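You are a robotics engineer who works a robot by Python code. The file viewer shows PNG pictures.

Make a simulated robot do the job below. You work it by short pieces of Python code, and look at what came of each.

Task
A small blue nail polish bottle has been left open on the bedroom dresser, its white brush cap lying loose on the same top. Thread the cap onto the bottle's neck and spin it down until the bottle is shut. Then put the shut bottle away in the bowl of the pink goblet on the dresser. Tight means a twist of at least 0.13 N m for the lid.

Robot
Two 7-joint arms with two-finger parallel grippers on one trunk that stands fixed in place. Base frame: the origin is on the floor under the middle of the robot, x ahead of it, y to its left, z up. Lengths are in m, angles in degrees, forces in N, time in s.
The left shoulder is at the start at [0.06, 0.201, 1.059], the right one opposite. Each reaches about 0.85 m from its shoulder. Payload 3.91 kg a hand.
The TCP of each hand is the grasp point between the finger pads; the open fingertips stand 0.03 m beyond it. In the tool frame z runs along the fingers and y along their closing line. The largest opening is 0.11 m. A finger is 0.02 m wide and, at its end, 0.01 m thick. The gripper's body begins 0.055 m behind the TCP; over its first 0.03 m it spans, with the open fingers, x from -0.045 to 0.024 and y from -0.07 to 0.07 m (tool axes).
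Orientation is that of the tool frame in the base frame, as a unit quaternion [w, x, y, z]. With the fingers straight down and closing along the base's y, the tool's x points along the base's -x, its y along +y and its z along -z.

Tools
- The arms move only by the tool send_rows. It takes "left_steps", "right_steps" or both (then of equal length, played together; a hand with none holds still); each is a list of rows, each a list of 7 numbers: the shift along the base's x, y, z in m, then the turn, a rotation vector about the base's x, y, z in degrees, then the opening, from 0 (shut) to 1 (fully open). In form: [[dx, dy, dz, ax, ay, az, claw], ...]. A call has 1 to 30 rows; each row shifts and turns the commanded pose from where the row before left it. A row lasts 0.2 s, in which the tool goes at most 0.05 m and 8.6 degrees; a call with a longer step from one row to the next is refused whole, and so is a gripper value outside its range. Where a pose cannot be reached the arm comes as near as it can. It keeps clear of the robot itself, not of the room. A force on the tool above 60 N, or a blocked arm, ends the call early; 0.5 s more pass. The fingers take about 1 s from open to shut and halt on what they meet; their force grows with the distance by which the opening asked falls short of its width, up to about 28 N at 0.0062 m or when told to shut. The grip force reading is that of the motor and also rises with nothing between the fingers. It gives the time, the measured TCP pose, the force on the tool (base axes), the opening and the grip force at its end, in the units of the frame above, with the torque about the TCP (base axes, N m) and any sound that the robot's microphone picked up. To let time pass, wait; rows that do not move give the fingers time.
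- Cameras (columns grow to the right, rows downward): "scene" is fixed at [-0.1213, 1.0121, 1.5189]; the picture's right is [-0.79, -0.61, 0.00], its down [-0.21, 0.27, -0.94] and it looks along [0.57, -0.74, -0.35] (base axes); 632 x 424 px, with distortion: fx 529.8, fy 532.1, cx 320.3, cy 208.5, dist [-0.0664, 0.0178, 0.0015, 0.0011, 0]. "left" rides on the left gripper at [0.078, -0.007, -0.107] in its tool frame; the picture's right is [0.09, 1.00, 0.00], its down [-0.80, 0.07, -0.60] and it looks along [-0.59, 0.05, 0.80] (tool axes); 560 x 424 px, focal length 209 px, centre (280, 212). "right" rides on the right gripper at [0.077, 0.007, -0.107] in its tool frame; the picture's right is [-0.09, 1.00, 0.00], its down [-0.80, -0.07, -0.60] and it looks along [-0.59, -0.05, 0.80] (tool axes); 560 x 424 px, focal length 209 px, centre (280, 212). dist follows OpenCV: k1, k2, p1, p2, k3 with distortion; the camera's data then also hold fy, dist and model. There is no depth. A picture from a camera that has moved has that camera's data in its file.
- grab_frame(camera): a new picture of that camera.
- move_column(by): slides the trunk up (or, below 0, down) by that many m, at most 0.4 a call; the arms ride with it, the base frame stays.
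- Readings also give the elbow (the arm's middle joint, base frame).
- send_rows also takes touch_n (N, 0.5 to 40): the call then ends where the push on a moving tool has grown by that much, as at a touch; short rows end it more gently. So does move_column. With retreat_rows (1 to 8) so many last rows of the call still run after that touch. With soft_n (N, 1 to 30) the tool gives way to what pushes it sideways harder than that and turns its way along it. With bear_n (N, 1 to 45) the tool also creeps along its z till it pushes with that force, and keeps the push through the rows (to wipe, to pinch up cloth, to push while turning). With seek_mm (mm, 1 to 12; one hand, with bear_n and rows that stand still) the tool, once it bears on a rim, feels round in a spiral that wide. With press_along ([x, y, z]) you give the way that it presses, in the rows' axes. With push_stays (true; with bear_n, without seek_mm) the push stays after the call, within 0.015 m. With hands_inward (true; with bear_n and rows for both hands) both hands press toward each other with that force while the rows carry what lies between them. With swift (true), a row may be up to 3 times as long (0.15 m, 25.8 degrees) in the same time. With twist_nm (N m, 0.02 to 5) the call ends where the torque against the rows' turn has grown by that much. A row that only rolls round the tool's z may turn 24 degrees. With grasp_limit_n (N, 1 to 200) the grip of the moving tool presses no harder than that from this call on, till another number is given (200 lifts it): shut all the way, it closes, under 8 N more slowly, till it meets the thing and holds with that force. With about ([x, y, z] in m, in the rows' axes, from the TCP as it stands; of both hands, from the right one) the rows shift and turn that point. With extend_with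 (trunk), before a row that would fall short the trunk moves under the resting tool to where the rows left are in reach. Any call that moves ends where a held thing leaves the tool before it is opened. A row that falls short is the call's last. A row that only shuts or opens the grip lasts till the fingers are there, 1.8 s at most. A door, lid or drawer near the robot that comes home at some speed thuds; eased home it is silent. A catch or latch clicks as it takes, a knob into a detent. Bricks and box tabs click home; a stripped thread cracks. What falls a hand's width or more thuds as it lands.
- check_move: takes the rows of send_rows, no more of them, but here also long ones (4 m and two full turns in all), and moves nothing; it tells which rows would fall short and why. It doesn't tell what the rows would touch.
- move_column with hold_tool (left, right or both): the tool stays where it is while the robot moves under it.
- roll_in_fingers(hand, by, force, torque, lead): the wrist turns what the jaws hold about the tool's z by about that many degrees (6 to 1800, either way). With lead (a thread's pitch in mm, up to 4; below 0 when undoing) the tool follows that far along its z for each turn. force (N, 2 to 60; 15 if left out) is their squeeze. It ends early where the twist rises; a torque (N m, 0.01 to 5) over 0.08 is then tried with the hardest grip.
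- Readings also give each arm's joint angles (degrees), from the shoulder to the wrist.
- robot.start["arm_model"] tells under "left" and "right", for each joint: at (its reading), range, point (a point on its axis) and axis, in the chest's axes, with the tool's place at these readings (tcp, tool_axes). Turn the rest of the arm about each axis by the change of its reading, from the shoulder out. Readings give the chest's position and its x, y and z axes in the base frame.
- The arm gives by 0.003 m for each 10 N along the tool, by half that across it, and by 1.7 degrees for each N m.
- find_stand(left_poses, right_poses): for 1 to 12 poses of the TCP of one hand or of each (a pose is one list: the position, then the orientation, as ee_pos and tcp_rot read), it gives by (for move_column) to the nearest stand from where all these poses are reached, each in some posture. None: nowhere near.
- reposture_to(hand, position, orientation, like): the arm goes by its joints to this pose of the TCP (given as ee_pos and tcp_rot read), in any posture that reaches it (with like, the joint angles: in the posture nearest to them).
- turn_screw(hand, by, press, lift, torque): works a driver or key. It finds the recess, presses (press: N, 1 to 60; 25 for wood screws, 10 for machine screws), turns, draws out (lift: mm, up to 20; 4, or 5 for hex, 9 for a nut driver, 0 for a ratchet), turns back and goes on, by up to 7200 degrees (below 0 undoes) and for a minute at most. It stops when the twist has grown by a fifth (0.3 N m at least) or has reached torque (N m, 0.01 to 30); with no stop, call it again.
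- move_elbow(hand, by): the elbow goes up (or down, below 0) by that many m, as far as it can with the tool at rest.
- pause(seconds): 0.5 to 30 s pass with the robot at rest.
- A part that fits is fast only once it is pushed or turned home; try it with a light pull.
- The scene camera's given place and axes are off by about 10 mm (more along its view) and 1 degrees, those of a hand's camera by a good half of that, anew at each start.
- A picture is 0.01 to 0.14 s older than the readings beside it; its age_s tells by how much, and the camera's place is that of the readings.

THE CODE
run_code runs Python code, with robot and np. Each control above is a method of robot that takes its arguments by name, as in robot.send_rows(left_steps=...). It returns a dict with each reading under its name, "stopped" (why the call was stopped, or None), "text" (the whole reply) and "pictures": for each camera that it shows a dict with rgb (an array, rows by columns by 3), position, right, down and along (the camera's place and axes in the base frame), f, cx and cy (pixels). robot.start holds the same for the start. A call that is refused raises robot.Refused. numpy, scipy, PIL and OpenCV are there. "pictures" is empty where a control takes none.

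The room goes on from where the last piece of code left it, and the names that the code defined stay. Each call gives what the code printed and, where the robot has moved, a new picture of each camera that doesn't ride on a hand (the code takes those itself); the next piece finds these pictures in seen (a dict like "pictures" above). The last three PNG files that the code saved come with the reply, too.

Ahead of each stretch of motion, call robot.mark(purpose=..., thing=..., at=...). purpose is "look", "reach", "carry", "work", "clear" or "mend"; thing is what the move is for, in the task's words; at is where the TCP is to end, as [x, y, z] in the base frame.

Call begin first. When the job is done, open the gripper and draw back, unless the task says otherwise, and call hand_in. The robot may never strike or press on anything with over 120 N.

Request:
begin()

```text
The code runs in /workdir/runs/start0.
clock: 0.0
left_ee_pos: [0.3274, 0.3022, 1.3022]
left_tcp_rot: [-0.001, 0.0, 1.0, 0.0]
left_contact_force: [-0.2, -0.7, -1.2]
left_moment: [0.0, -0.02, -0.01]
left_opening: 0.1099
left_grip_force: 0.1
left_joint angles: [3.7, -2.7, 15.1, 70.2, -21.0, 115.0, 2.9]
left_elbow: [0.0452, 0.3154, 1.3763]
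right_ee_pos: [0.3761, -0.0249, 1.2203]
right_tcp_rot: [-0.001, 0.001, 1.0, 0.0]
right_contact_force: [0.6, 0.0, 0.0]
right_moment: [0.01, -0.01, 0.0]
right_opening: 0.1099
right_grip_force: 0.0
right_joint angles: [-56.8, 21.4, -20.2, 75.4, -8.7, 96.6, 37.0]
right_elbow: [0.1252, -0.2104, 1.3888]
trunk travel left (down, up): [-0.503, 0.087]
chest position: [0.0002, 0.0009, 1.0584]
chest axes: [[1.0, 0.0, -0.0011], [0.0, 1.0, -0.0006], [0.0011, 0.0006, 1.0]]
at 0 s; pictures: scene
```

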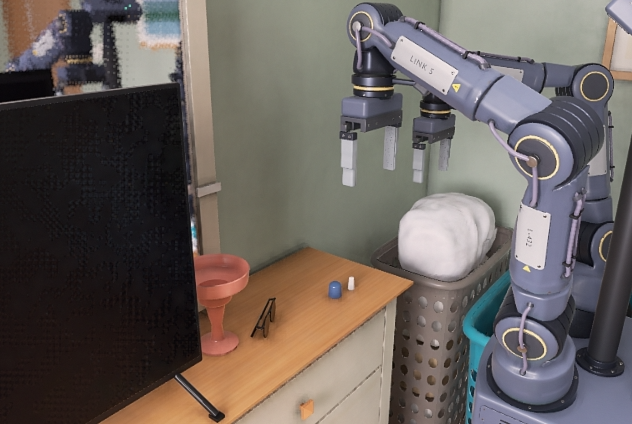

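```python
from PIL import Image
import cv2
print(robot.start.keys())
print(robot.start['text'])
print(robot.start['arm_model'])
P={}
for c in ['scene','left','right']:
    r=robot.grab_frame(camera=c)
    p=r['pictures'][c]; P[c]=p
    print(c,{k:v for k,v in p.items() if k!='rgb'})
    im=Image.fromarray(p['rgb'])
    if c=='scene':
        im.crop((160,220,430,400)).resize((1350,900),Image.LANCZOS).save('scene.png')
    else: im.resize((1120,848),Image.LANCZOS).save(c+'.png')
```

```text
dict_keys(['stopped', 'text', 'clock', 'left_ee_pos', 'left_tcp_rot', 'left_contact_force', 'left_moment', 'left_opening', 'left_grip_force', 'left_joint angles', 'left_elbow', 'right_ee_pos', 'right_tcp_rot', 'right_contact_force', 'right_moment', 'right_opening', 'right_grip_force', 'right_joint angles', 'right_elbow', 'trunk travel left (down, up)', 'chest position', 'chest axes', 'pictures', 'arm_model'])
clock: 0.0
left_ee_pos: [0.3274, 0.3022, 1.3022]
left_tcp_rot: [-0.001, 0.0, 1.0, 0.0]
left_contact_force: [-0.2, -0.7, -1.2]
left_moment: [0.0, -0.02, -0.01]
left_opening: 0.1099
left_grip_force: 0.1
left_joint angles: [3.7, -2.7, 15.1, 70.2, -21.0, 115.0, 2.9]
left_elbow: [0.0452, 0.3154, 1.3763]
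right_ee_pos: [0.3761, -0.0249, 1.2203]
right_tcp_rot: [-0.001, 0.001, 1.0, 0.0]
right_contact_force: [0.6, 0.0, 0.0]
right_moment: [0.01, -0.01, 0.0]
right_opening: 0.1099
right_grip_force: 0.0
right_joint angles: [-56.8, 21.4, -20.2, 75.4, -8.7, 96.6, 37.0]
right_elbow: [0.1252, -0.2104, 1.3888]
trunk travel left (down, up): [-0.503, 0.087]
chest position: [0.0002, 0.0009, 1.0584]
chest axes: [[1.0, 0.0, -0.0011], [0.0, 1.0, -0.0006], [0.0011, 0.0006, 1.0]]
{'left': {'at': [3.69, -2.73, 15.14, 70.22, -20.97, 114.99, 2.9], 'range': [[-129.0, 129.0], [-84.0, 118.0], [-147.0, 147.0], [2.0, 152.0], [-164.0, 164.0], [-115.0, 115.0], [-172.0, 172.0]], 'point': [[0.059, 0.1456, -0.1508], [0.0588, 0.2007, 0.0004], [0.0539, 0.2351, 0.0957], [0.0424, 0.3153, 0.318], [0.1327, 0.3107, 0.3603], [0.3247, 0.3009, 0.4501], [0.3248, 0.301, 0.3801]], 'axis': [[-0.0011, 0.3423, 0.9396], [-0.0639, 0.9376, -0.3417], [0.0485, -0.339, -0.9395], [0.1987, 0.9251, -0.3236], [-0.9047, 0.0461, -0.4236], [0.0506, 0.9987, 0.0007], [-0.0013, -0.0006, 1.0]], 'slides': [False, False, False, False, False, False, False], 'tcp': [0.3249, 0.301, 0.2451], 'tool_axes': [[-1.0, 0.0001, -0.0013], [0.0001, 1.0, 0.0006], [0.0013, 0.0006, -1.0]]}, 'right': {'at': [-56.81, 21.43, -20.22, 75.43, -8.68, 96.57, 37.0], 'range': [[-129.0, 129.0], [-84.0, 118.0], [-147.0, 147.0], [2.0, 152.0], [-164.0, 164.0], [-115.0, 115.0], [-172.0, 172.0]], 'point': [[0.059, -0.1468, -0.151], [0.0588, -0.2021, 0.0002], [0.079, -0.2054, 0.0995], [0.126, -0.2131, 0.3312], [0.2052, -0.1534, 0.3428], [0.3735, -0.0265, 0.3674], [0.3735, -0.0265, 0.2974]], 'axis': [[0.0011, 0.3435, -0.9392], [-0.837, 0.5142, 0.1871], [0.1989, -0.0327, 0.9795], [-0.6092, 0.7787, 0.1497], [0.793, 0.5981, 0.1158], [-0.6022, 0.7984, -0.0001], [0.0012, 0.0007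, -1.0]], 'slides': [False, False, False, False, False, False, False], 'tcp': [0.3737, -0.0264, 0.1624], 'tool_axes': [[-1.0, -0.0004, -0.0012], [-0.0004, 1.0, 0.0007], [0.0012, 0.0007, -1.0]]}}
scene {'position': array([-0.1213,  1.0121,  1.5189]), 'right': array([-0.7914, -0.6113,  0.    ]), 'down': array([-0.2123,  0.2749, -0.9378]), 'along': array([ 0.5732, -0.7421, -0.3473]), 'f': 529.8, 'cx': 320.3, 'cy': 208.5, 'fy': 532.1, 'dist': array([-0.0664,  0.0178,  0.0015,  0.0011,  0.    ]), 'model': 'radial', 'age_s': 0.114}
left {'position': array([0.2507, 0.2954, 1.4101]), 'right': array([-8.760e-02,  9.961e-01,  6.000e-04]), 'down': array([0.8019, 0.0701, 0.5933]), 'along': array([ 0.5909,  0.0525, -0.805 ]), 'f': 209.3, 'cx': 280.0, 'cy': 212.0, 'age_s': 0.119}
right {'position': array([ 0.3001, -0.0184,  1.3277]), 'right': array([8.850e-02, 9.961e-01, 3.000e-04]), 'down': array([ 0.8008, -0.0713,  0.5947]), 'along': array([ 0.5923, -0.0525, -0.8039]), 'f': 209.3, 'cx': 280.0, 'cy': 212.0, 'age_s': 0.128}
at 0 s; pictures: scene.png, left.png, right.png
```

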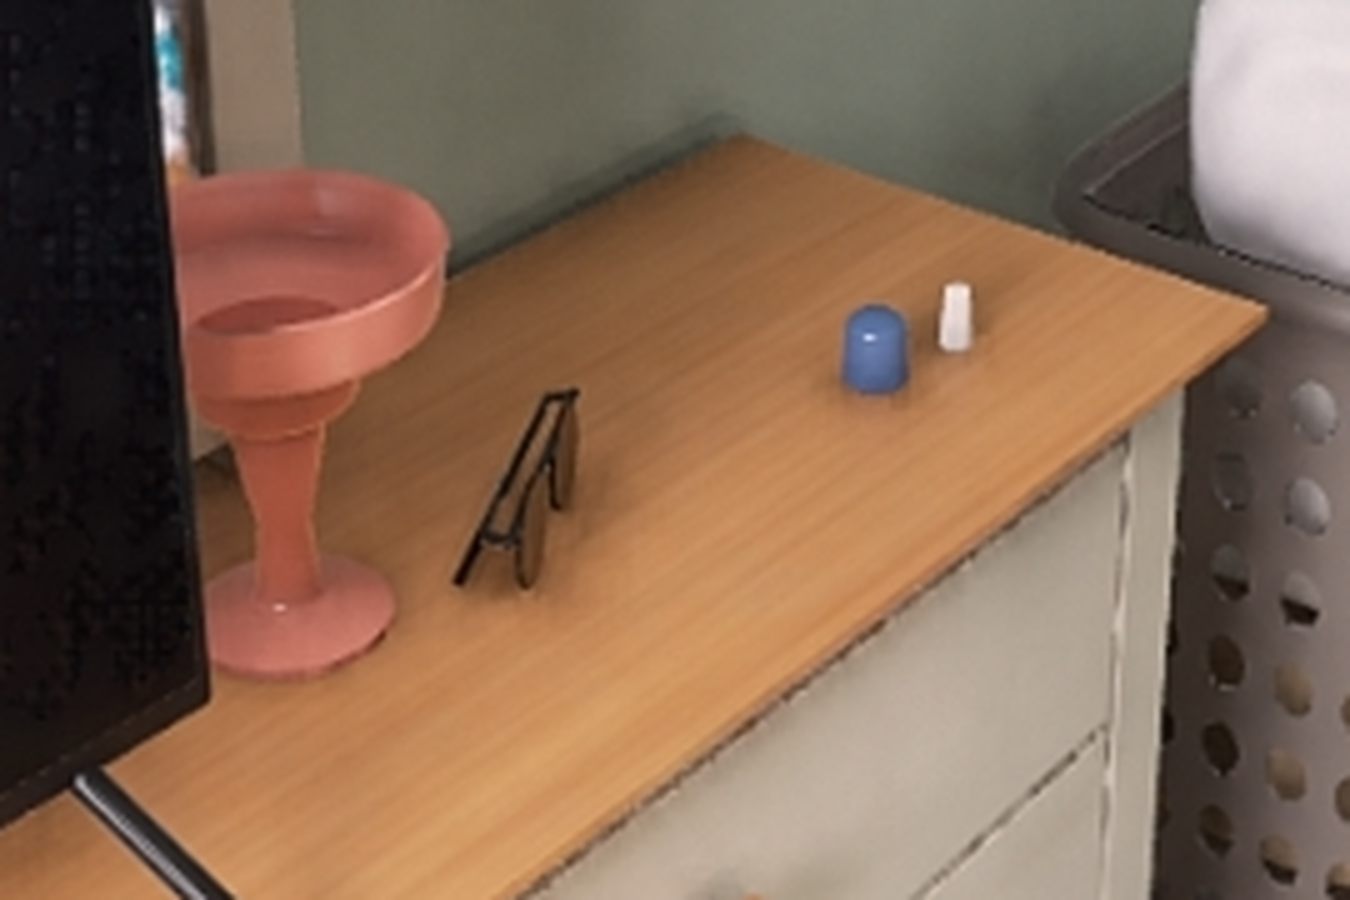

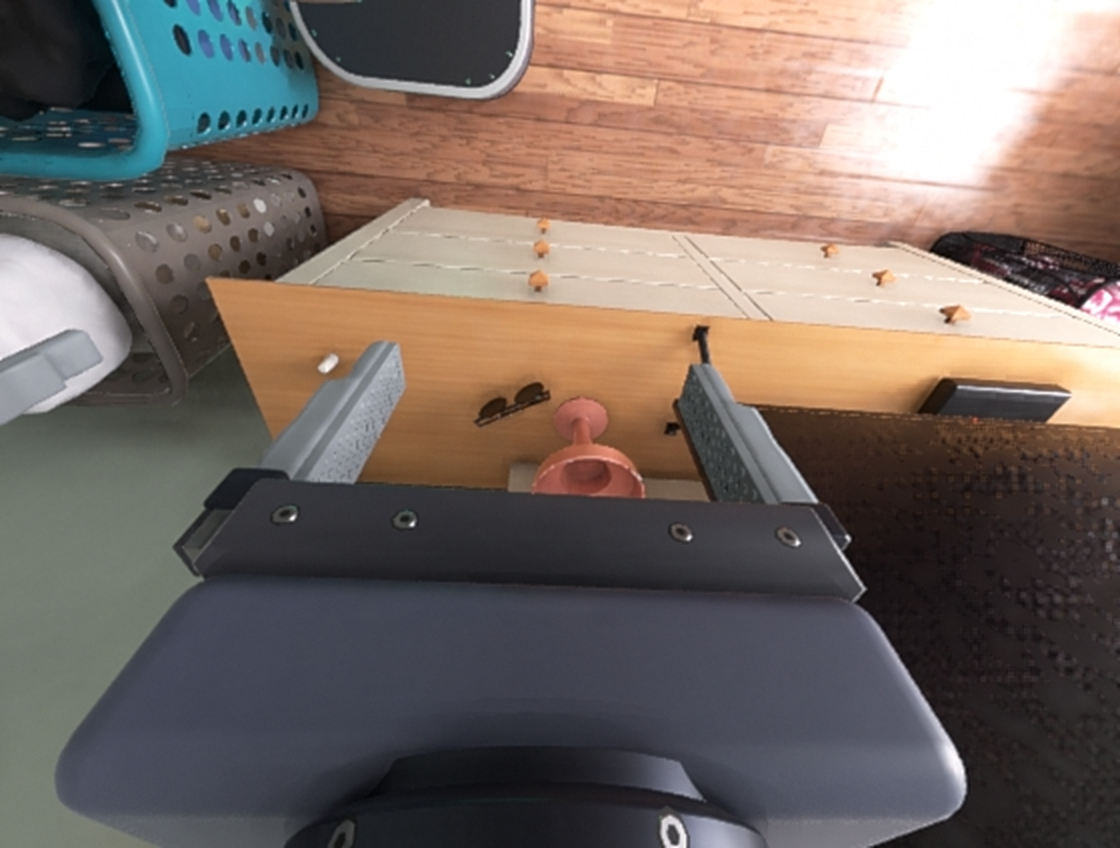

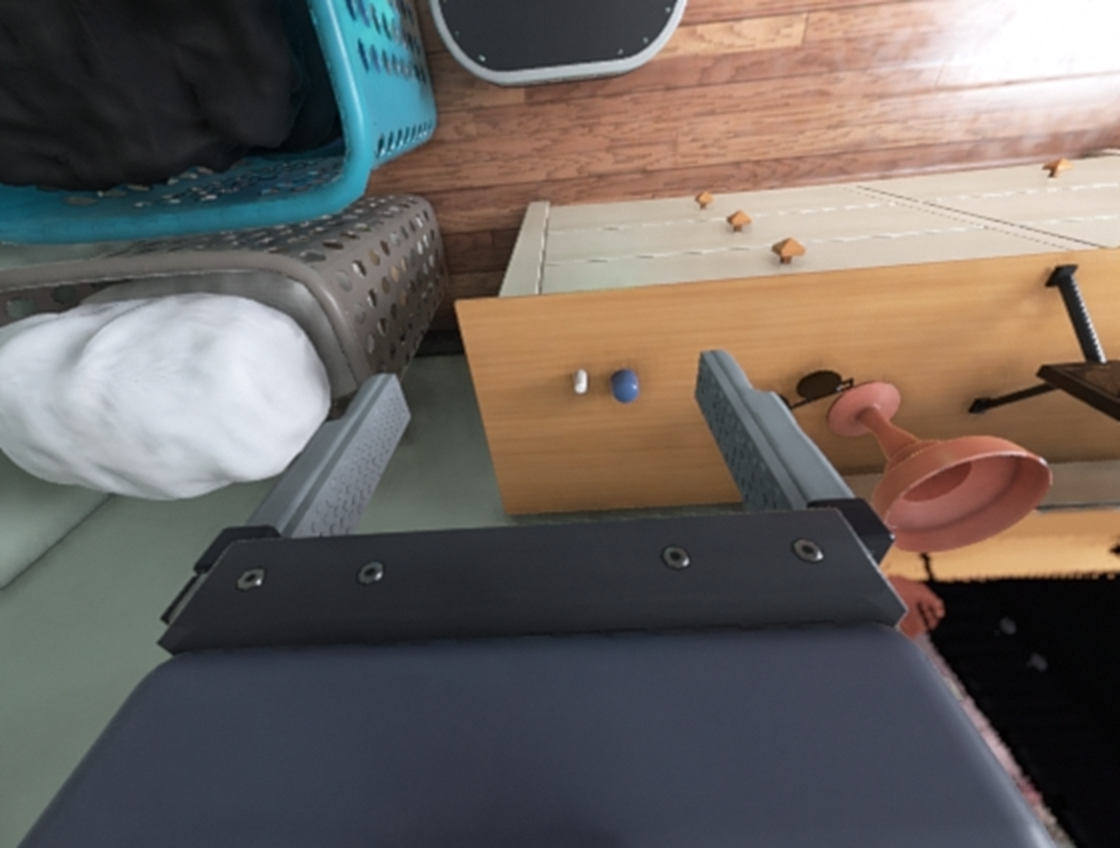

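```python
from scipy.spatial.transform import Rotation as R
def ray(p,u,v):
    if 'dist' in p:
        K=np.array([[p['f'],0,p['cx']],[0,p['fy'],p['cy']],[0,0,1]])
        x,y=cv2.undistortPoints(np.array([[[u,v]]],float),K,p['dist'])[0,0]
    else:
        x,y=(u-p['cx'])/p['f'],(v-p['cy'])/p['f']
    d=p['right']*x+p['down']*y+p['along']
    return p['position'],d/np.linalg.norm(d)
def proj(p,X):
    d=np.array(X)-p['position']; c=np.array([d@p['right'],d@p['down'],d@p['along']])
    if 'dist' in p:
        K=np.array([[p['f'],0,p['cx']],[0,p['fy'],p['cy']],[0,0,1]])
        return cv2.projectPoints(c[None],np.zeros(3),np.zeros(3),K,p['dist'])[0][0,0]
    return np.array([p['cx']+p['f']*c[0]/c[2],p['cy']+p['f']*c[1]/c[2]])
def tri(*rays):
    A=np.zeros((3,3));b=np.zeros(3)
    for o,d in rays:
        M=np.eye(3)-np.outer(d,d);A+=M;b+=M@o
    X=np.linalg.solve(A,b)
    return X,[float(np.linalg.norm(np.cross(X-o,d))) for o,d in rays]
def onz(r,z):
    o,d=r; return o+d*(z-o[2])/d[2]
def crop(p,box,s,name,grid=10):
    from PIL import ImageDraw
    im=Image.fromarray(p['rgb']).crop(box); im=im.resize((im.width*s,im.height*s),Image.BICUBIC)
    d=ImageDraw.Draw(im)
    if grid:
        for x in range((box[0]//grid+1)*grid,box[2],grid):
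            X=(x-box[0]+.5)*s; d.line([(X,0),(X,8)],fill=(255,255,0)); d.text((X+2,8),str(x),fill=(255,255,0))
        for y in range((box[1]//grid+1)*grid,box[3],grid):
            Y=(y-box[1]+.5)*s; d.line([(0,Y),(8,Y)],fill=(255,255,0)); d.text((10,Y-4),str(y),fill=(255,255,0))
    im.save(name)
crop(P['scene'],(315,265,370,310),18,'a.png',5)
crop(P['right'],(275,170,330,215),18,'b.png',5)
crop(P['left'],(140,160,195,205),18,'c.png',5)
```

```text
at 0 s; pictures: a.png, b.png, c.png
```

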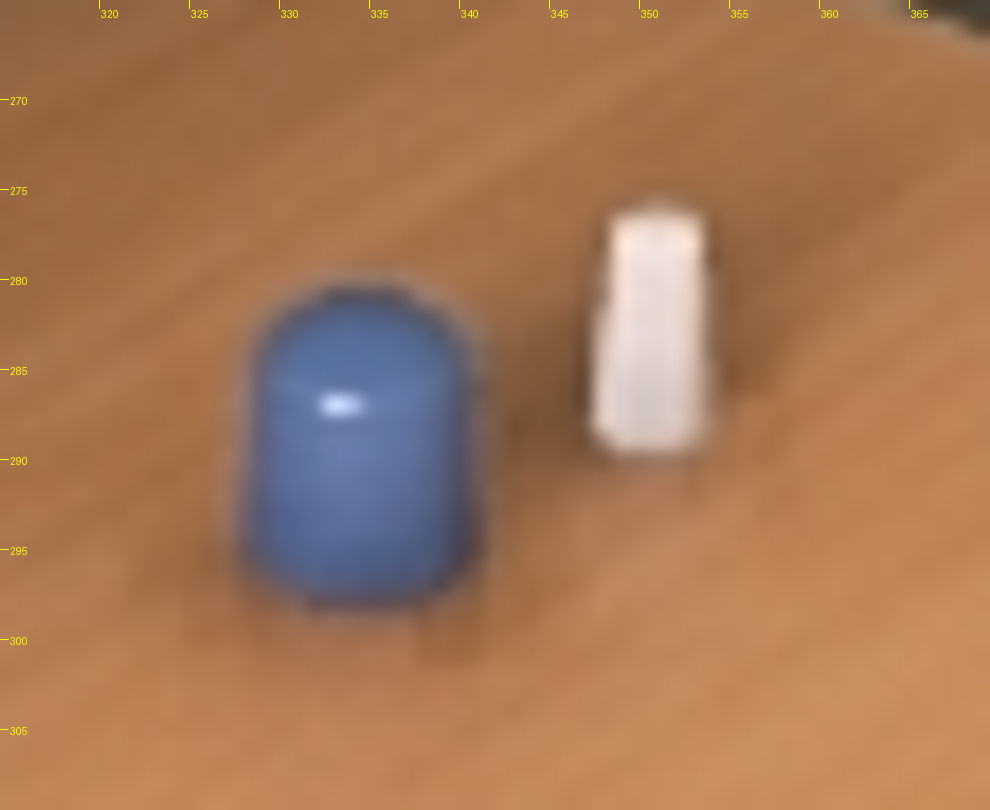

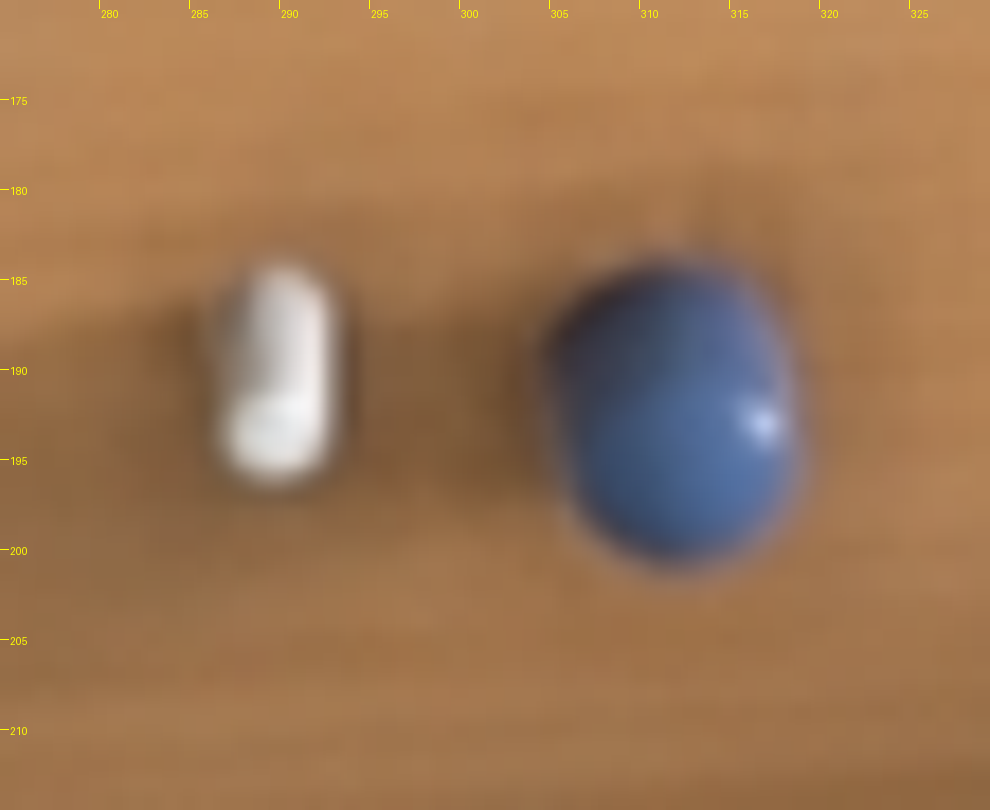

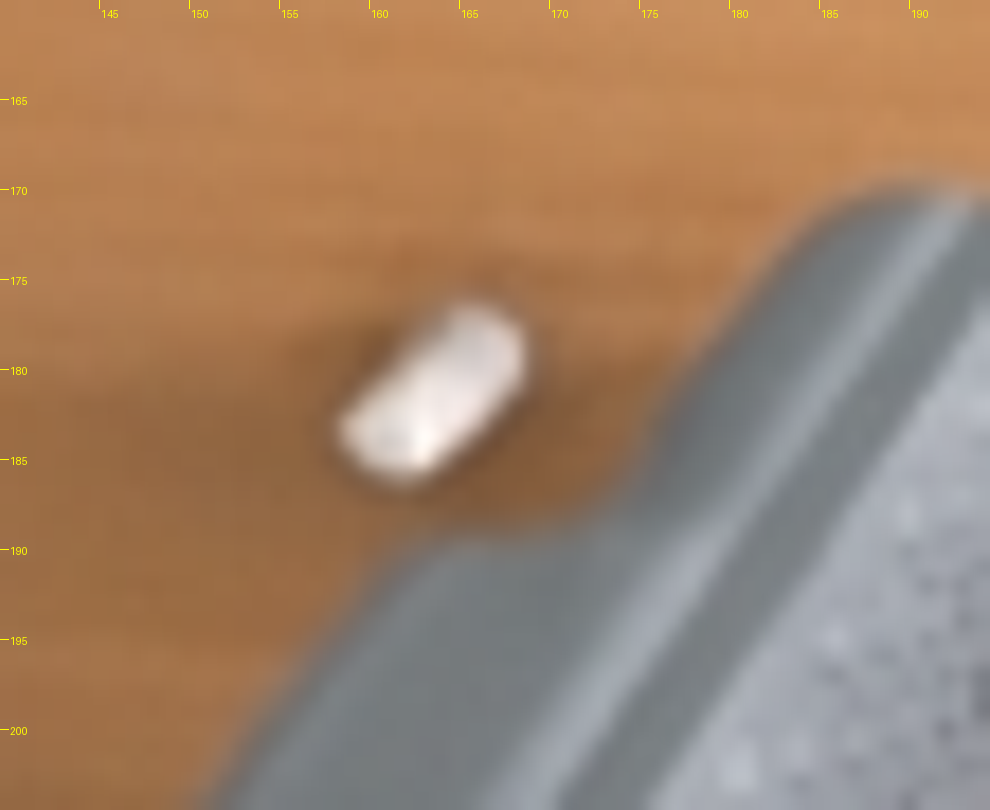

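```python
S,L,Rr=P['scene'],P['left'],P['right']
print('cap top',tri(ray(S,351,277.3),ray(L,161.3,183.8),ray(Rr,289.8,193.7)))
print('cap top LR',tri(ray(L,161.3,183.8),ray(Rr,289.8,193.7)))
print('cap bot',tri(ray(S,350.6,288.2),ray(L,165.7,179),ray(Rr,290,187)))
print('bottle bot',tri(ray(S,334.4,295),ray(Rr,311,189.5)))
print('bottle top',tri(ray(S,334.6,282.5),ray(Rr,312.5,196)))
print('corner',tri(ray(S,413.2,281.7),ray(L,103,139),ray(Rr,227.5,150)))
print('corner LR',tri(ray(L,103,139),ray(Rr,227.5,150)))
print('back corner',tri(ray(S,308,246.6),ray(Rr,252.5,257)))
print('goblet foot',tri(ray(S,218.5,342),ray(L,290,209),ray(Rr,432,204)))
crop(P['scene'],(180,240,280,370),8,'a.png',10)
crop(P['right'],(400,175,540,290),8,'b.png',10)
crop(P['left'],(230,180,350,270),9,'c.png',10)
```

```text
cap top (array([ 0.57658786, -0.02036509,  0.86983135]), [0.0038168234427779393, 0.0027408176908259637, 0.004878176456715964])
cap top LR (array([ 0.57276302, -0.01815553,  0.87959082]), [0.002517181818003986, 0.0025171818180042193])
cap bot (array([ 0.57596017, -0.01937098,  0.83887032]), [0.004187675233069061, 0.004065647705590572, 0.004565904892556922])
bottle bot (array([0.58869973, 0.0384055 , 0.83819344]), [0.0038319632197427074, 0.0038319632197427247])
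bottle top (array([0.58767395, 0.03822008, 0.87409819]), [0.0029416248168856974, 0.002941624816885914])
corner (array([ 0.46793259, -0.16404785,  0.83131183]), [0.003908758030594997, 0.005078838531011871, 0.003247325162818563])
corner LR (array([ 0.46343847, -0.15575384,  0.84903604]), [0.0007318660805151573, 0.0007318660805153033])
back corner (array([ 0.83952676, -0.16266125,  0.83527337]), [0.0060123142785120185, 0.00601231427851233])
goblet foot (array([0.65742647, 0.36866689, 0.84474265]), [0.002363497087966338, 0.00693570491559882, 0.007300103328155461])
at 0 s; pictures: a.png, b.png, c.png
```

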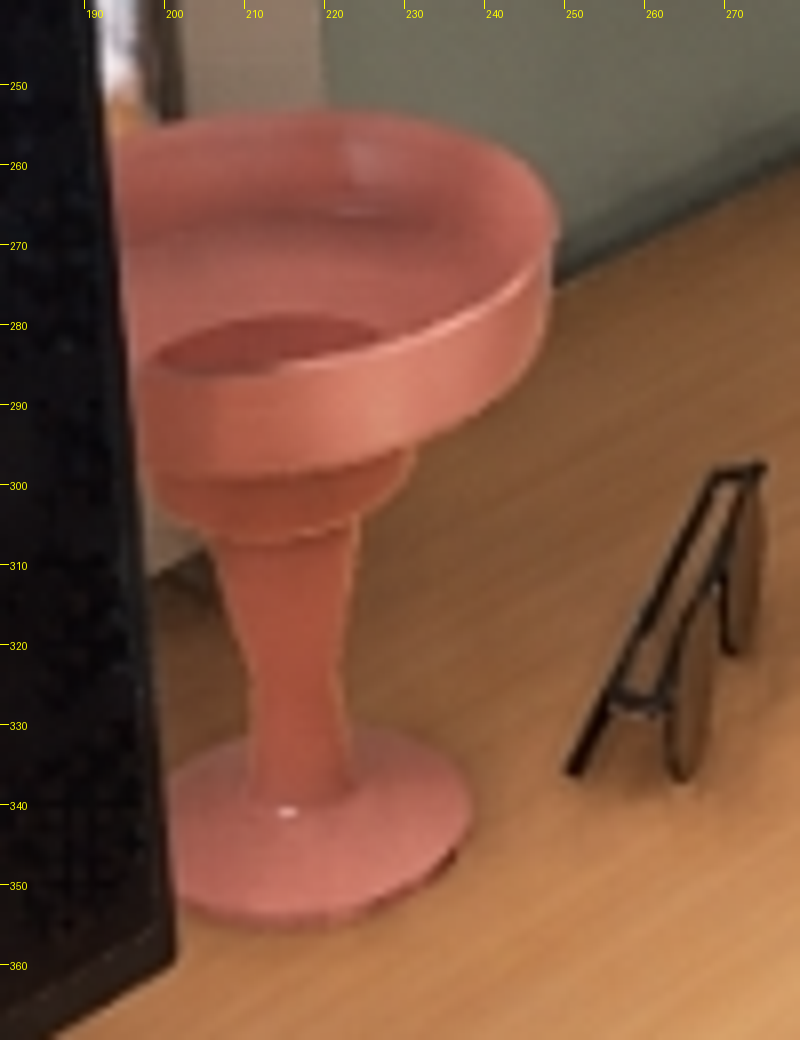

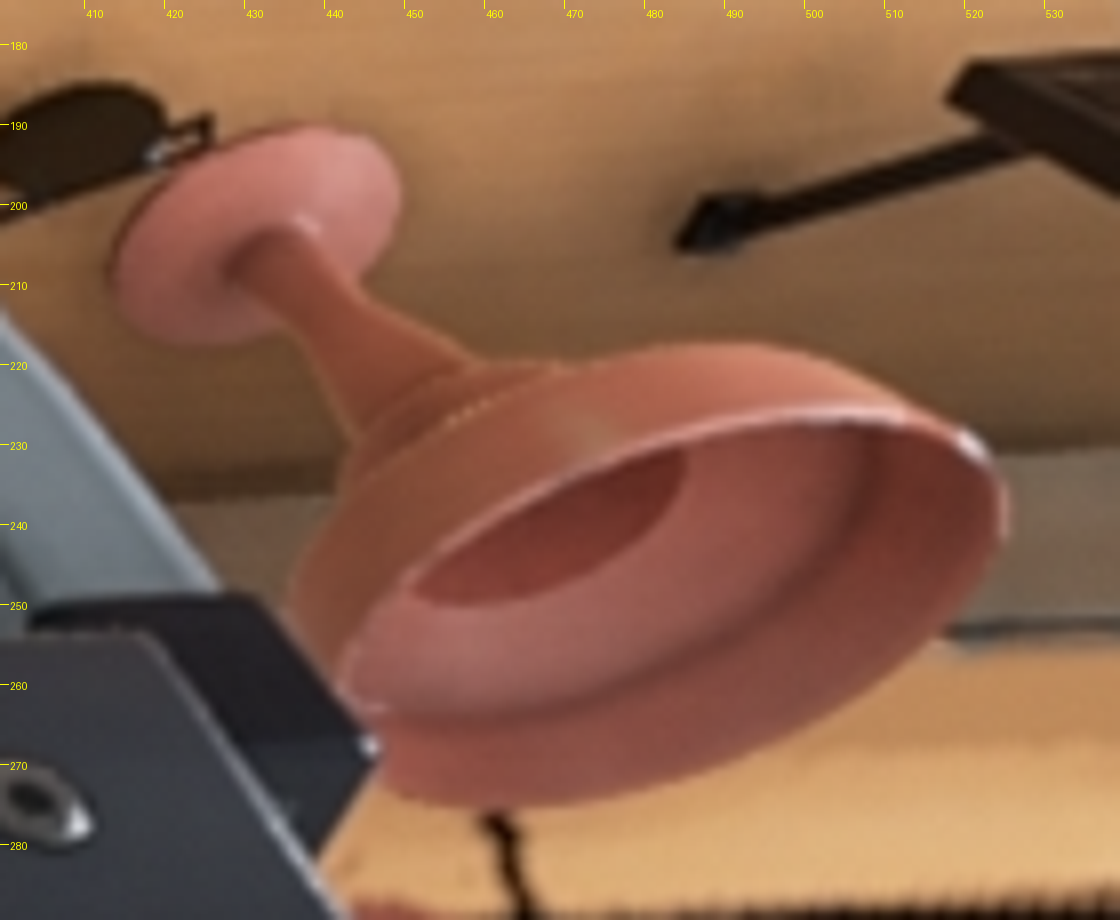

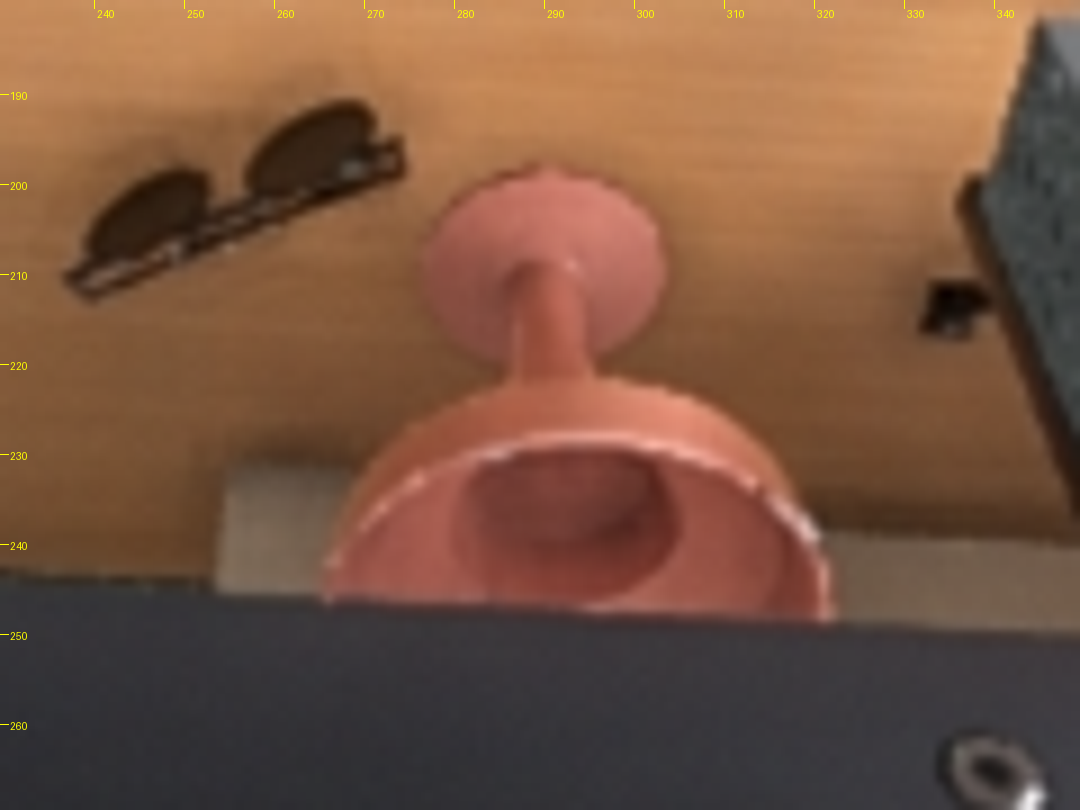

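```python
crop(P['scene'],(325,55,475,200),7,'a.png',10)
crop(P['left'],(110,155,230,255),9,'b.png',10)
crop(P['left'],(320,165,440,265),9,'c.png',10)
def pose(r,h):
    q=r[h+'_tcp_rot']; return np.array(r[h+'_ee_pos']),R.from_quat([q[1],q[2],q[3],q[0]])
for h in ['left','right']:
    t,Q=pose(robot.start,h)
    p=P[h]
    print(h,Q.inv().apply(p['position']-t),Q.inv().apply(p['right']),Q.inv().apply(p['down']),Q.inv().apply(p['along']))
    for sy in (-1,1):
        for sx in (1,-1):
            X=t+Q.apply([sx*.01,sy*.055,.03])
            print(h,sx,sy,proj(p,X).round(1),proj(S,X).round(1), proj(L,X).round(1))
```

```text
left [ 0.07691565 -0.0068     -0.10774638] [ 8.76010248e-02  9.96100000e-01 -4.24798975e-04] [-0.8007118   0.0701     -0.59490261] [-0.59250882  0.0525      0.80381659]
left 1 -1 [203.6 167.1] [390.7 166.2] [203.6 167.1]
left -1 -1 [207.  191.4] [380.7 164.3] [207.  191.4]
left 1 1 [355.8 179.3] [354.5 181.5] [355.8 179.3]
left -1 1 [348.2 201.9] [344.  179.2] [348.2 201.9]
right [ 0.0762275   0.00634777 -0.10724777] [-8.65068500e-02  9.96275007e-01 -4.75006850e-04] [-0.79975    -0.06969945 -0.59630055] [-0.59401043 -0.05131369  0.80271369]
right 1 -1 [204.  178.3] [444.  166.5] [-76.8 152.3]
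right -1 -1 [211.7 201.1] [436. 165.] [-60.5 169.4]
right 1 1 [357.1 166.1] [421.4 177.6] [ 31.5 160.9]
right -1 1 [353.6 190.6] [413. 176.] [ 42.1 177.2]
at 0 s; pictures: a.png, b.png, c.png
```

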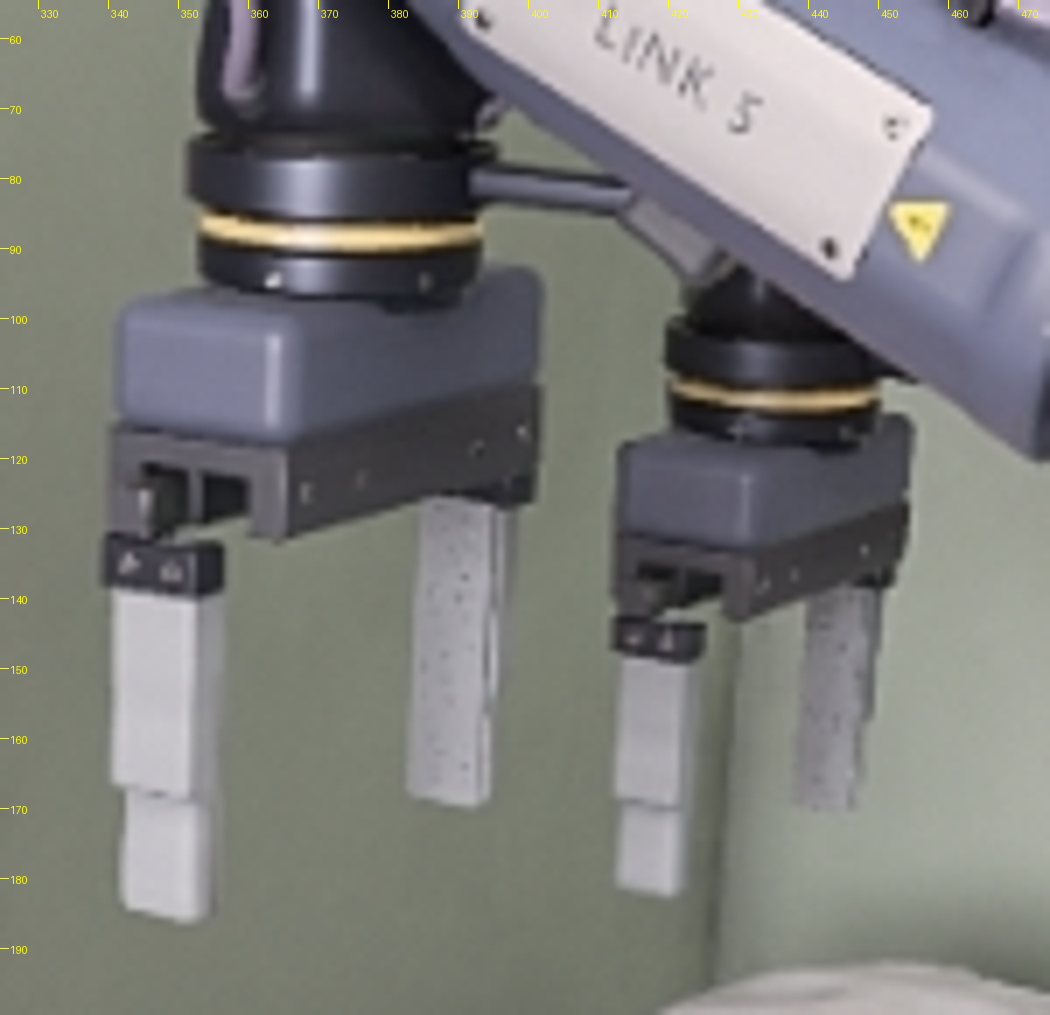

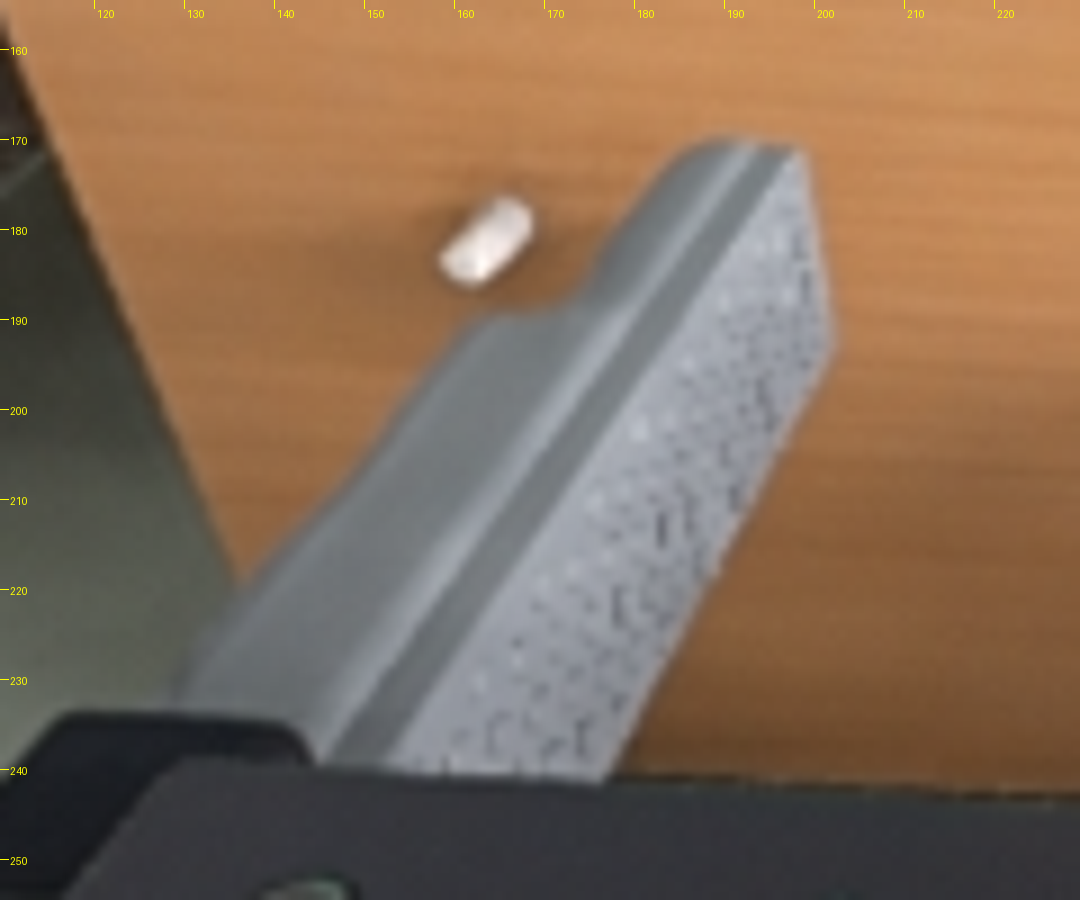

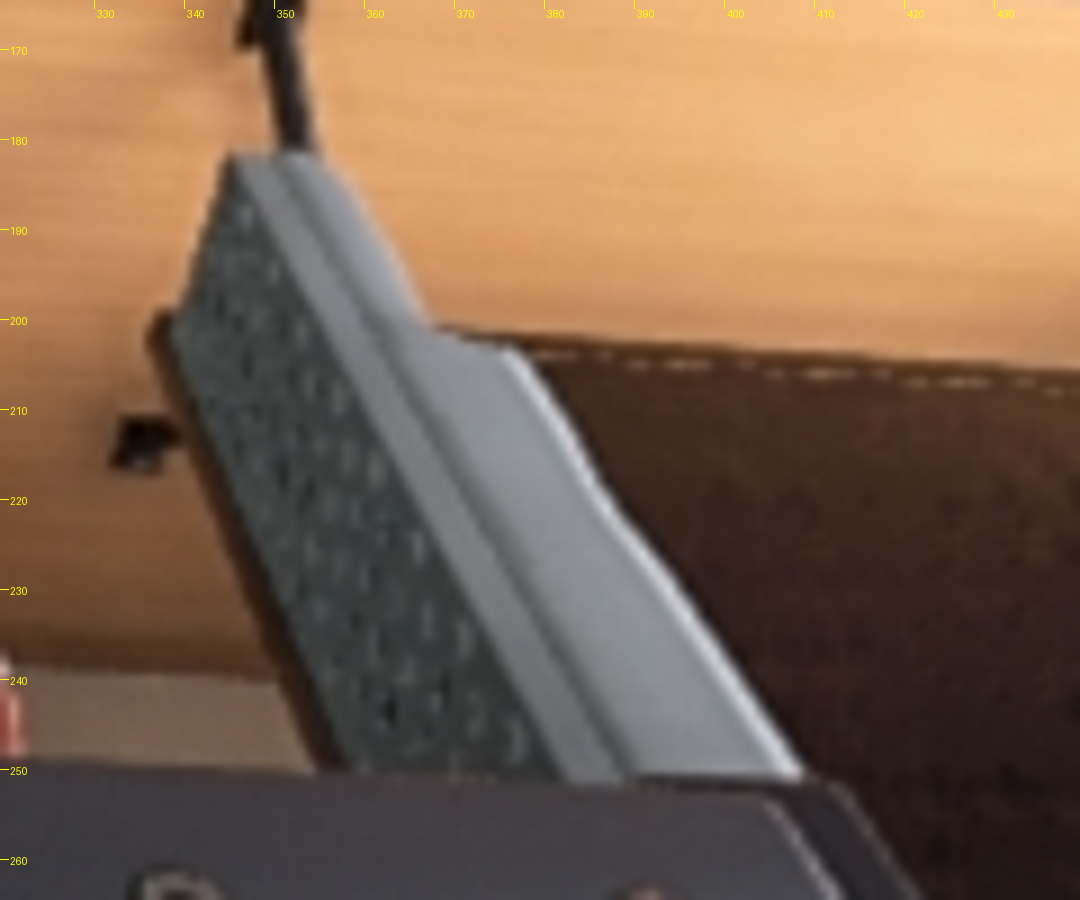

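```python
crop(P['right'],(70,165,230,335),6,'a.png',10)
crop(P['right'],(320,160,470,320),6,'b.png',10)
crop(P['left'],(75,220,445,310),4,'c.png',10)
print('TV corner',tri(ray(S,201.5,359),ray(Rr,519,185),ray(L,338,200)))
print('TV top',tri(ray(S,180,82),(np.array([0,0,0.])+tri(ray(S,201.5,359),ray(Rr,519,185),ray(L,338,200))[0],np.array([0,0,1.]))))
```

```text
TV corner (array([0.56757937, 0.49053354, 0.9114555 ]), [0.003404096886448278, 0.009661783909270529, 0.006339904938584235])
TV top (array([0.5652469 , 0.48750879, 1.41903624]), [0.003819626913248472, 0.003819626913248683])
at 0 s; pictures: a.png, b.png, c.png
```

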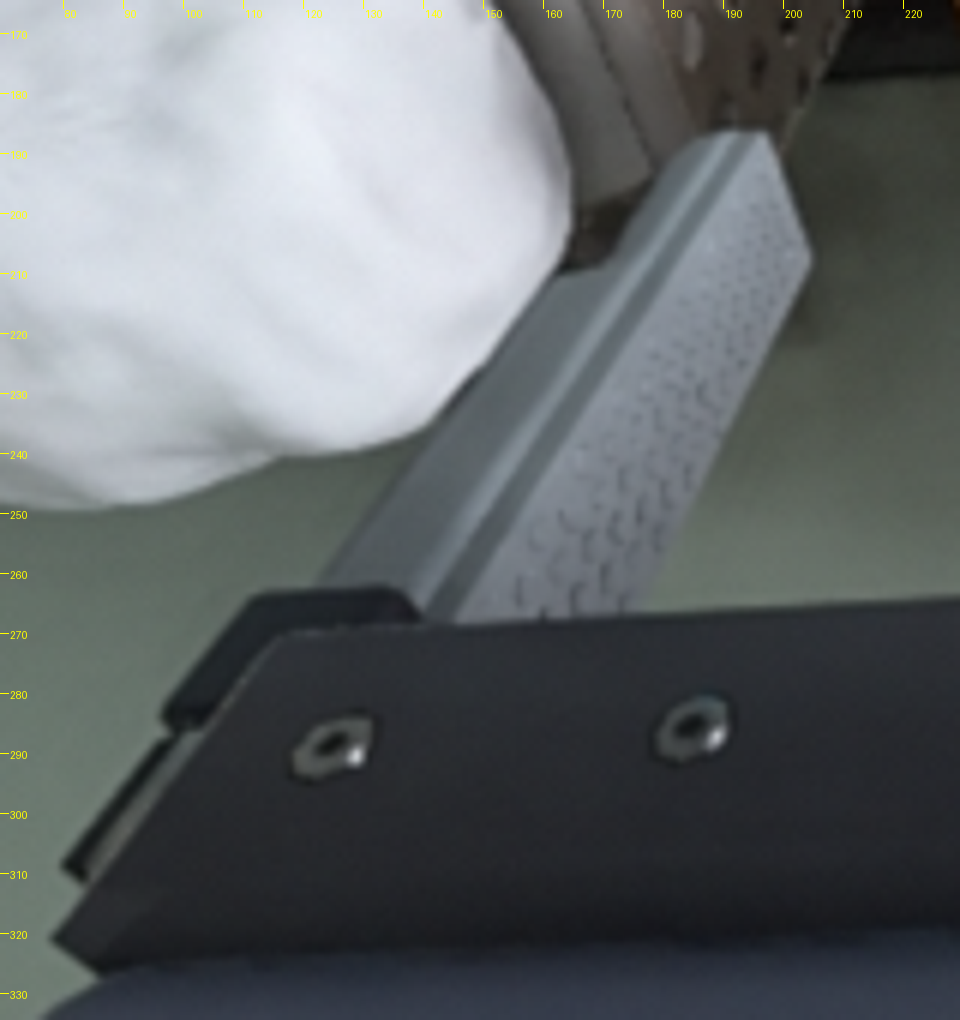

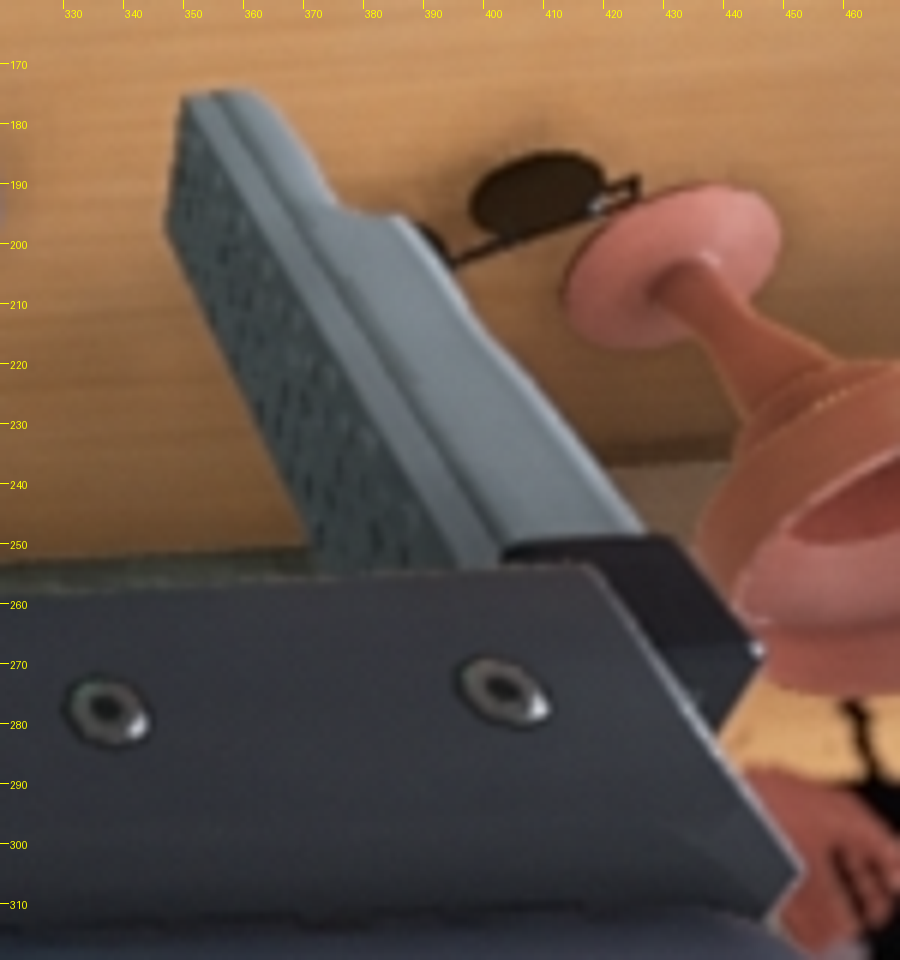

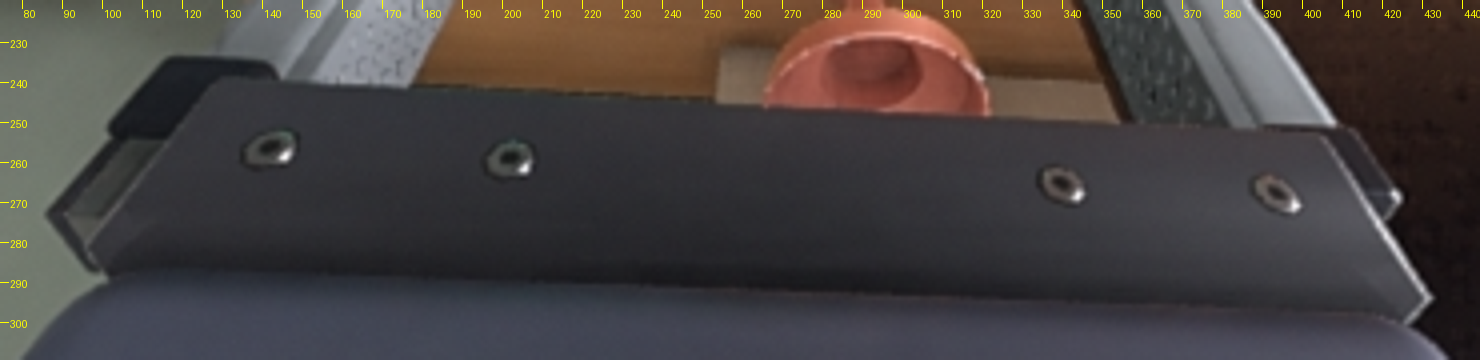

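```python
from scipy.optimize import least_squares
NOM={}
for h in ['left','right']:
    t,Q=pose(robot.start,h); p=P[h]
    M=np.stack([Q.inv().apply(p[k]) for k in ('right','down','along')],1)
    NOM[h]=(Q.inv().apply(p['position']-t),R.from_matrix(M))
NOM['scene']=(S['position'],R.from_matrix(np.stack([S[k] for k in ('right','down','along')],1)))
def camof(c,x,tp=None):
    p0,Q0=NOM[c]; pp=p0+x[:3]; QQ=R.from_rotvec(x[3:6])*Q0
    if tp is not None: pp=tp[0]+tp[1].apply(pp); QQ=tp[1]*QQ
    M=QQ.as_matrix(); d={k:v for k,v in P[c].items() if k in('f','cx','cy','fy','dist')}
    d.update(position=pp,right=M[:,0],down=M[:,1],along=M[:,2]); return d
TP0={h:pose(robot.start,h) for h in ['left','right']}
GO={'left':[(198.7,171),(202.5,193),(344.7,181.7),(338.7,200.8),(142.2,256),(202,258.7),(339.8,265.2),(393.3,267.3),(127.5,239),(405,253),(95.5,282),(432,293.7)],
'right':[(197,186.5),(204.7,207.5),(350,175.3),(346.8,197),(124.5,288.3),(184.7,285.5),(337,277.4),(403,274.2),(116,269.7),(418,253.7),(78,320.7),(453,304.7)]}
g0=np.array([.01,.03,.025,.05,.027,-.063,.024,.058,-.055,-.073]); gs=np.array([.001,.001,.002,.02,.02,.02,.001,.02,.002,.02])
def gpts(g):
    w,zt,xs,y1,y2,zs,xr,yr,zr,zb=g
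    return [(w,-.055,zt),(-w,-.055,zt),(w,.055,zt),(-w,.055,zt),(xs,-y1,zs),(xs,-y2,zs),(xs,y2,zs),(xs,y1,zs),(xr,-yr,zr),(xr,yr,zr),(xr,-yr,zb),(xr,yr,zb)]
# world observations: name, camera, tool pose, pixel, sigma
WO=[]
def ob(n,c,tp,u,v,s=.7): WO.append((n,c,tp,np.array([u,v]),s))
tl,tr=TP0['left'],TP0['right']
ob('captop','scene',None,351,277.3);ob('captop','left',tl,161.3,183.8);ob('captop','right',tr,289.8,193.7)
ob('corner','scene',None,413.2,281.7);ob('corner','left',tl,103,139);ob('corner','right',tr,227.5,150)
ob('bcorner','scene',None,308,246.6);ob('bcorner','right',tr,252.5,257,1.2)
ob('gfoot','scene',None,217.3,342.3,1);ob('gfoot','left',tl,290,209,1);ob('gfoot','right',tr,431.5,203.7,1)
ob('knob','scene',None,306.5,409,1.5);ob('knob','left',tl,269,140,1);ob('knob','right',tr,394,124.5,1)
FO=[('scene',tl[0]+tl[1].apply([.01,-.055,.03]),(392.5,169.7)),('scene',tl[0]+tl[1].apply([-.01,-.055,.03]),(382.7,168.3)),
('scene',tr[0]+tr[1].apply([.01,-.055,.03]),(445.5,170.3)),('scene',tr[0]+tr[1].apply([-.01,-.055,.03]),(438,169.5)),
('scene',tl[0]+tl[1].apply([.01,.065,.03]),(352,186.3)),('scene',tl[0]+tl[1].apply([-.01,.065,.03]),(342,184.3)),
('scene',tr[0]+tr[1].apply([.01,.065,.03]),(420.5,182.7)),('scene',tr[0]+tr[1].apply([-.01,.065,.03]),(412.7,181.3))]
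CI={'scene':0,'left':6,'right':12}
def bundle(verbose=True):
    global CX,WP,G
    names=sorted({o[0] for o in WO})
    X0=[tri(*[ray(camof(c,np.zeros(6),tp),*uv) for n,c,tp,uv,s in WO if n==m])[0] for m in names]
    def res(x):
        r=[]
        for c,i in CI.items():
            k=1 if c=='scene' else .55
            r+=list(x[i:i+3]/(.008*k))+list(x[i+3:i+6]/(np.radians(.8)*k))
        g=x[18:28]; r+=list((g-g0)/gs)
        for h in GO:
            cam=camof(h,x[CI[h]:CI[h]+6])
            for X,uv in zip(gpts(g),GO[h]): r+=list((proj(cam,X)-uv)/.7)
        for c,X,uv in FO: r+=list((proj(camof(c,x[:6]),X)-uv)/1.)
        for n,c,tp,uv,s in WO:
            j=28+3*names.index(n); r+=list((proj(camof(c,x[CI[c]:CI[c]+6],tp),x[j:j+3])-uv)/s)
        return np.array(r)
    s=least_squares(res,np.r_[np.zeros(18),g0,np.ravel(X0)],x_scale=.001,loss='soft_l1',f_scale=2)
    x=s.x; sd=np.sqrt(np.diag(np.linalg.inv(s.jac.T@s.jac)))
    CX={c:x[i:i+6] for c,i in CI.items()}; G=x[18:28]
    WP={n:x[28+3*i:31+3*i] for i,n in enumerate(names)}
    if verbose:
        for c,i in CI.items(): print(c,(CX[c][:3]*1e3).round(1),np.degrees(CX[c][3:]).round(2),(sd[i:i+3]*1e3).round(1))
        print('g',G.round(4))
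        for i,n in enumerate(names): print(n,WP[n].round(4),(sd[28+3*i:31+3*i]*1e3).round(1))
        print(s.fun[28:].round(1))
bundle()
Sc=camof('scene',CX['scene']);Lc=camof('left',CX['left'],tl);Rc=camof('right',CX['right'],tr)
print('cap bot',tri(ray(Sc,350.6,288.2),ray(Lc,165.7,179),ray(Rc,290,187)))
print('bottle bot',tri(ray(Sc,334.4,295),ray(Rc,311,189.5)))
print('bottle top',tri(ray(Sc,334.6,282.5),ray(Rc,312.5,196)))
print('bundle',tri(ray(Sc,447,235),ray(Rc,80,197)))
```

```text
scene [ 0.6 -1.2  1.2] [-0.5   0.27  0.35] [5.1 4.8 3.8]
left [ 5.6  4.3 -4.2] [-0.66 -0.43  0.32] [0.7 0.3 1. ]
right [4.6 4.4 3.6] [-0.13 -0.18 -0.42] [0.7 0.5 1. ]
g [ 0.0093  0.03    0.025   0.0436  0.0239 -0.0643  0.0234  0.0532 -0.0554
 -0.0734]
bcorner [ 0.8279 -0.1494  0.8472] [7.2 5.8 6.1]
captop [ 0.5692 -0.0105  0.8812] [3.1 2.  3.6]
corner [ 0.4604 -0.1481  0.8479] [2.7 2.7 4.1]
gfoot [0.653  0.3749 0.8511] [3.8 2.5 4. ]
knob [0.4727 0.2906 0.7131] [3.5 2.3 5.1]
[-0.   0.2 -0.4 -0.5  0.2 -0.7  0.1  0.6 -0.4  0.2 -0.1  0.1 -0.1 -0.3
  0.4  0.2  2.   0.4  0.2 -0.1 -0.5 -0.8 -0.4  0.5  0.6 -0.1  0.3 -0.5
 -0.   0.2  0.3  0.8  0.3 -0.  -0.1 -0.3 -0.1  0.2 -0.4  0.   0.1  0.8
 -0.1 -0.  -0.5  0.1  0.4 -0.6 -0.1  0.3 -0.3 -0.3  0.2  0.4 -0.2 -0.4
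  0.4  0.2 -0.2 -0.3  0.3 -0.  -0.3 -0.4  0.2  0.3 -0.2  0.8  0.1 -0.4
 -0.1  0.2 -0.3 -0.3  0.2  0.3 -0.2 -0.2 -0.1 -0.5  0.4  0.2  0.5  0.6
 -0.2  0.  -0.1 -0.2  0.3 -0.  -0.2 -0.2]
cap bot (array([ 0.56832257, -0.0092402 ,  0.8509751 ]), [0.0005493247871015538, 0.0008152787338284429, 0.00032062410032657174])
bottle bot (array([0.5810113 , 0.04545203, 0.85010191]), [6.694482423634088e-05, 6.694482423641781e-05])
bottle top (array([0.58022763, 0.04523769, 0.88513276]), [0.0012327725023724668, 0.0012327725023724605])
bundle (array([ 0.58812811, -0.64260687,  0.78767942]), [0.001271112439408086, 0.0012711124394082626])
at 0 s; pictures: none, as the robot has not moved
```

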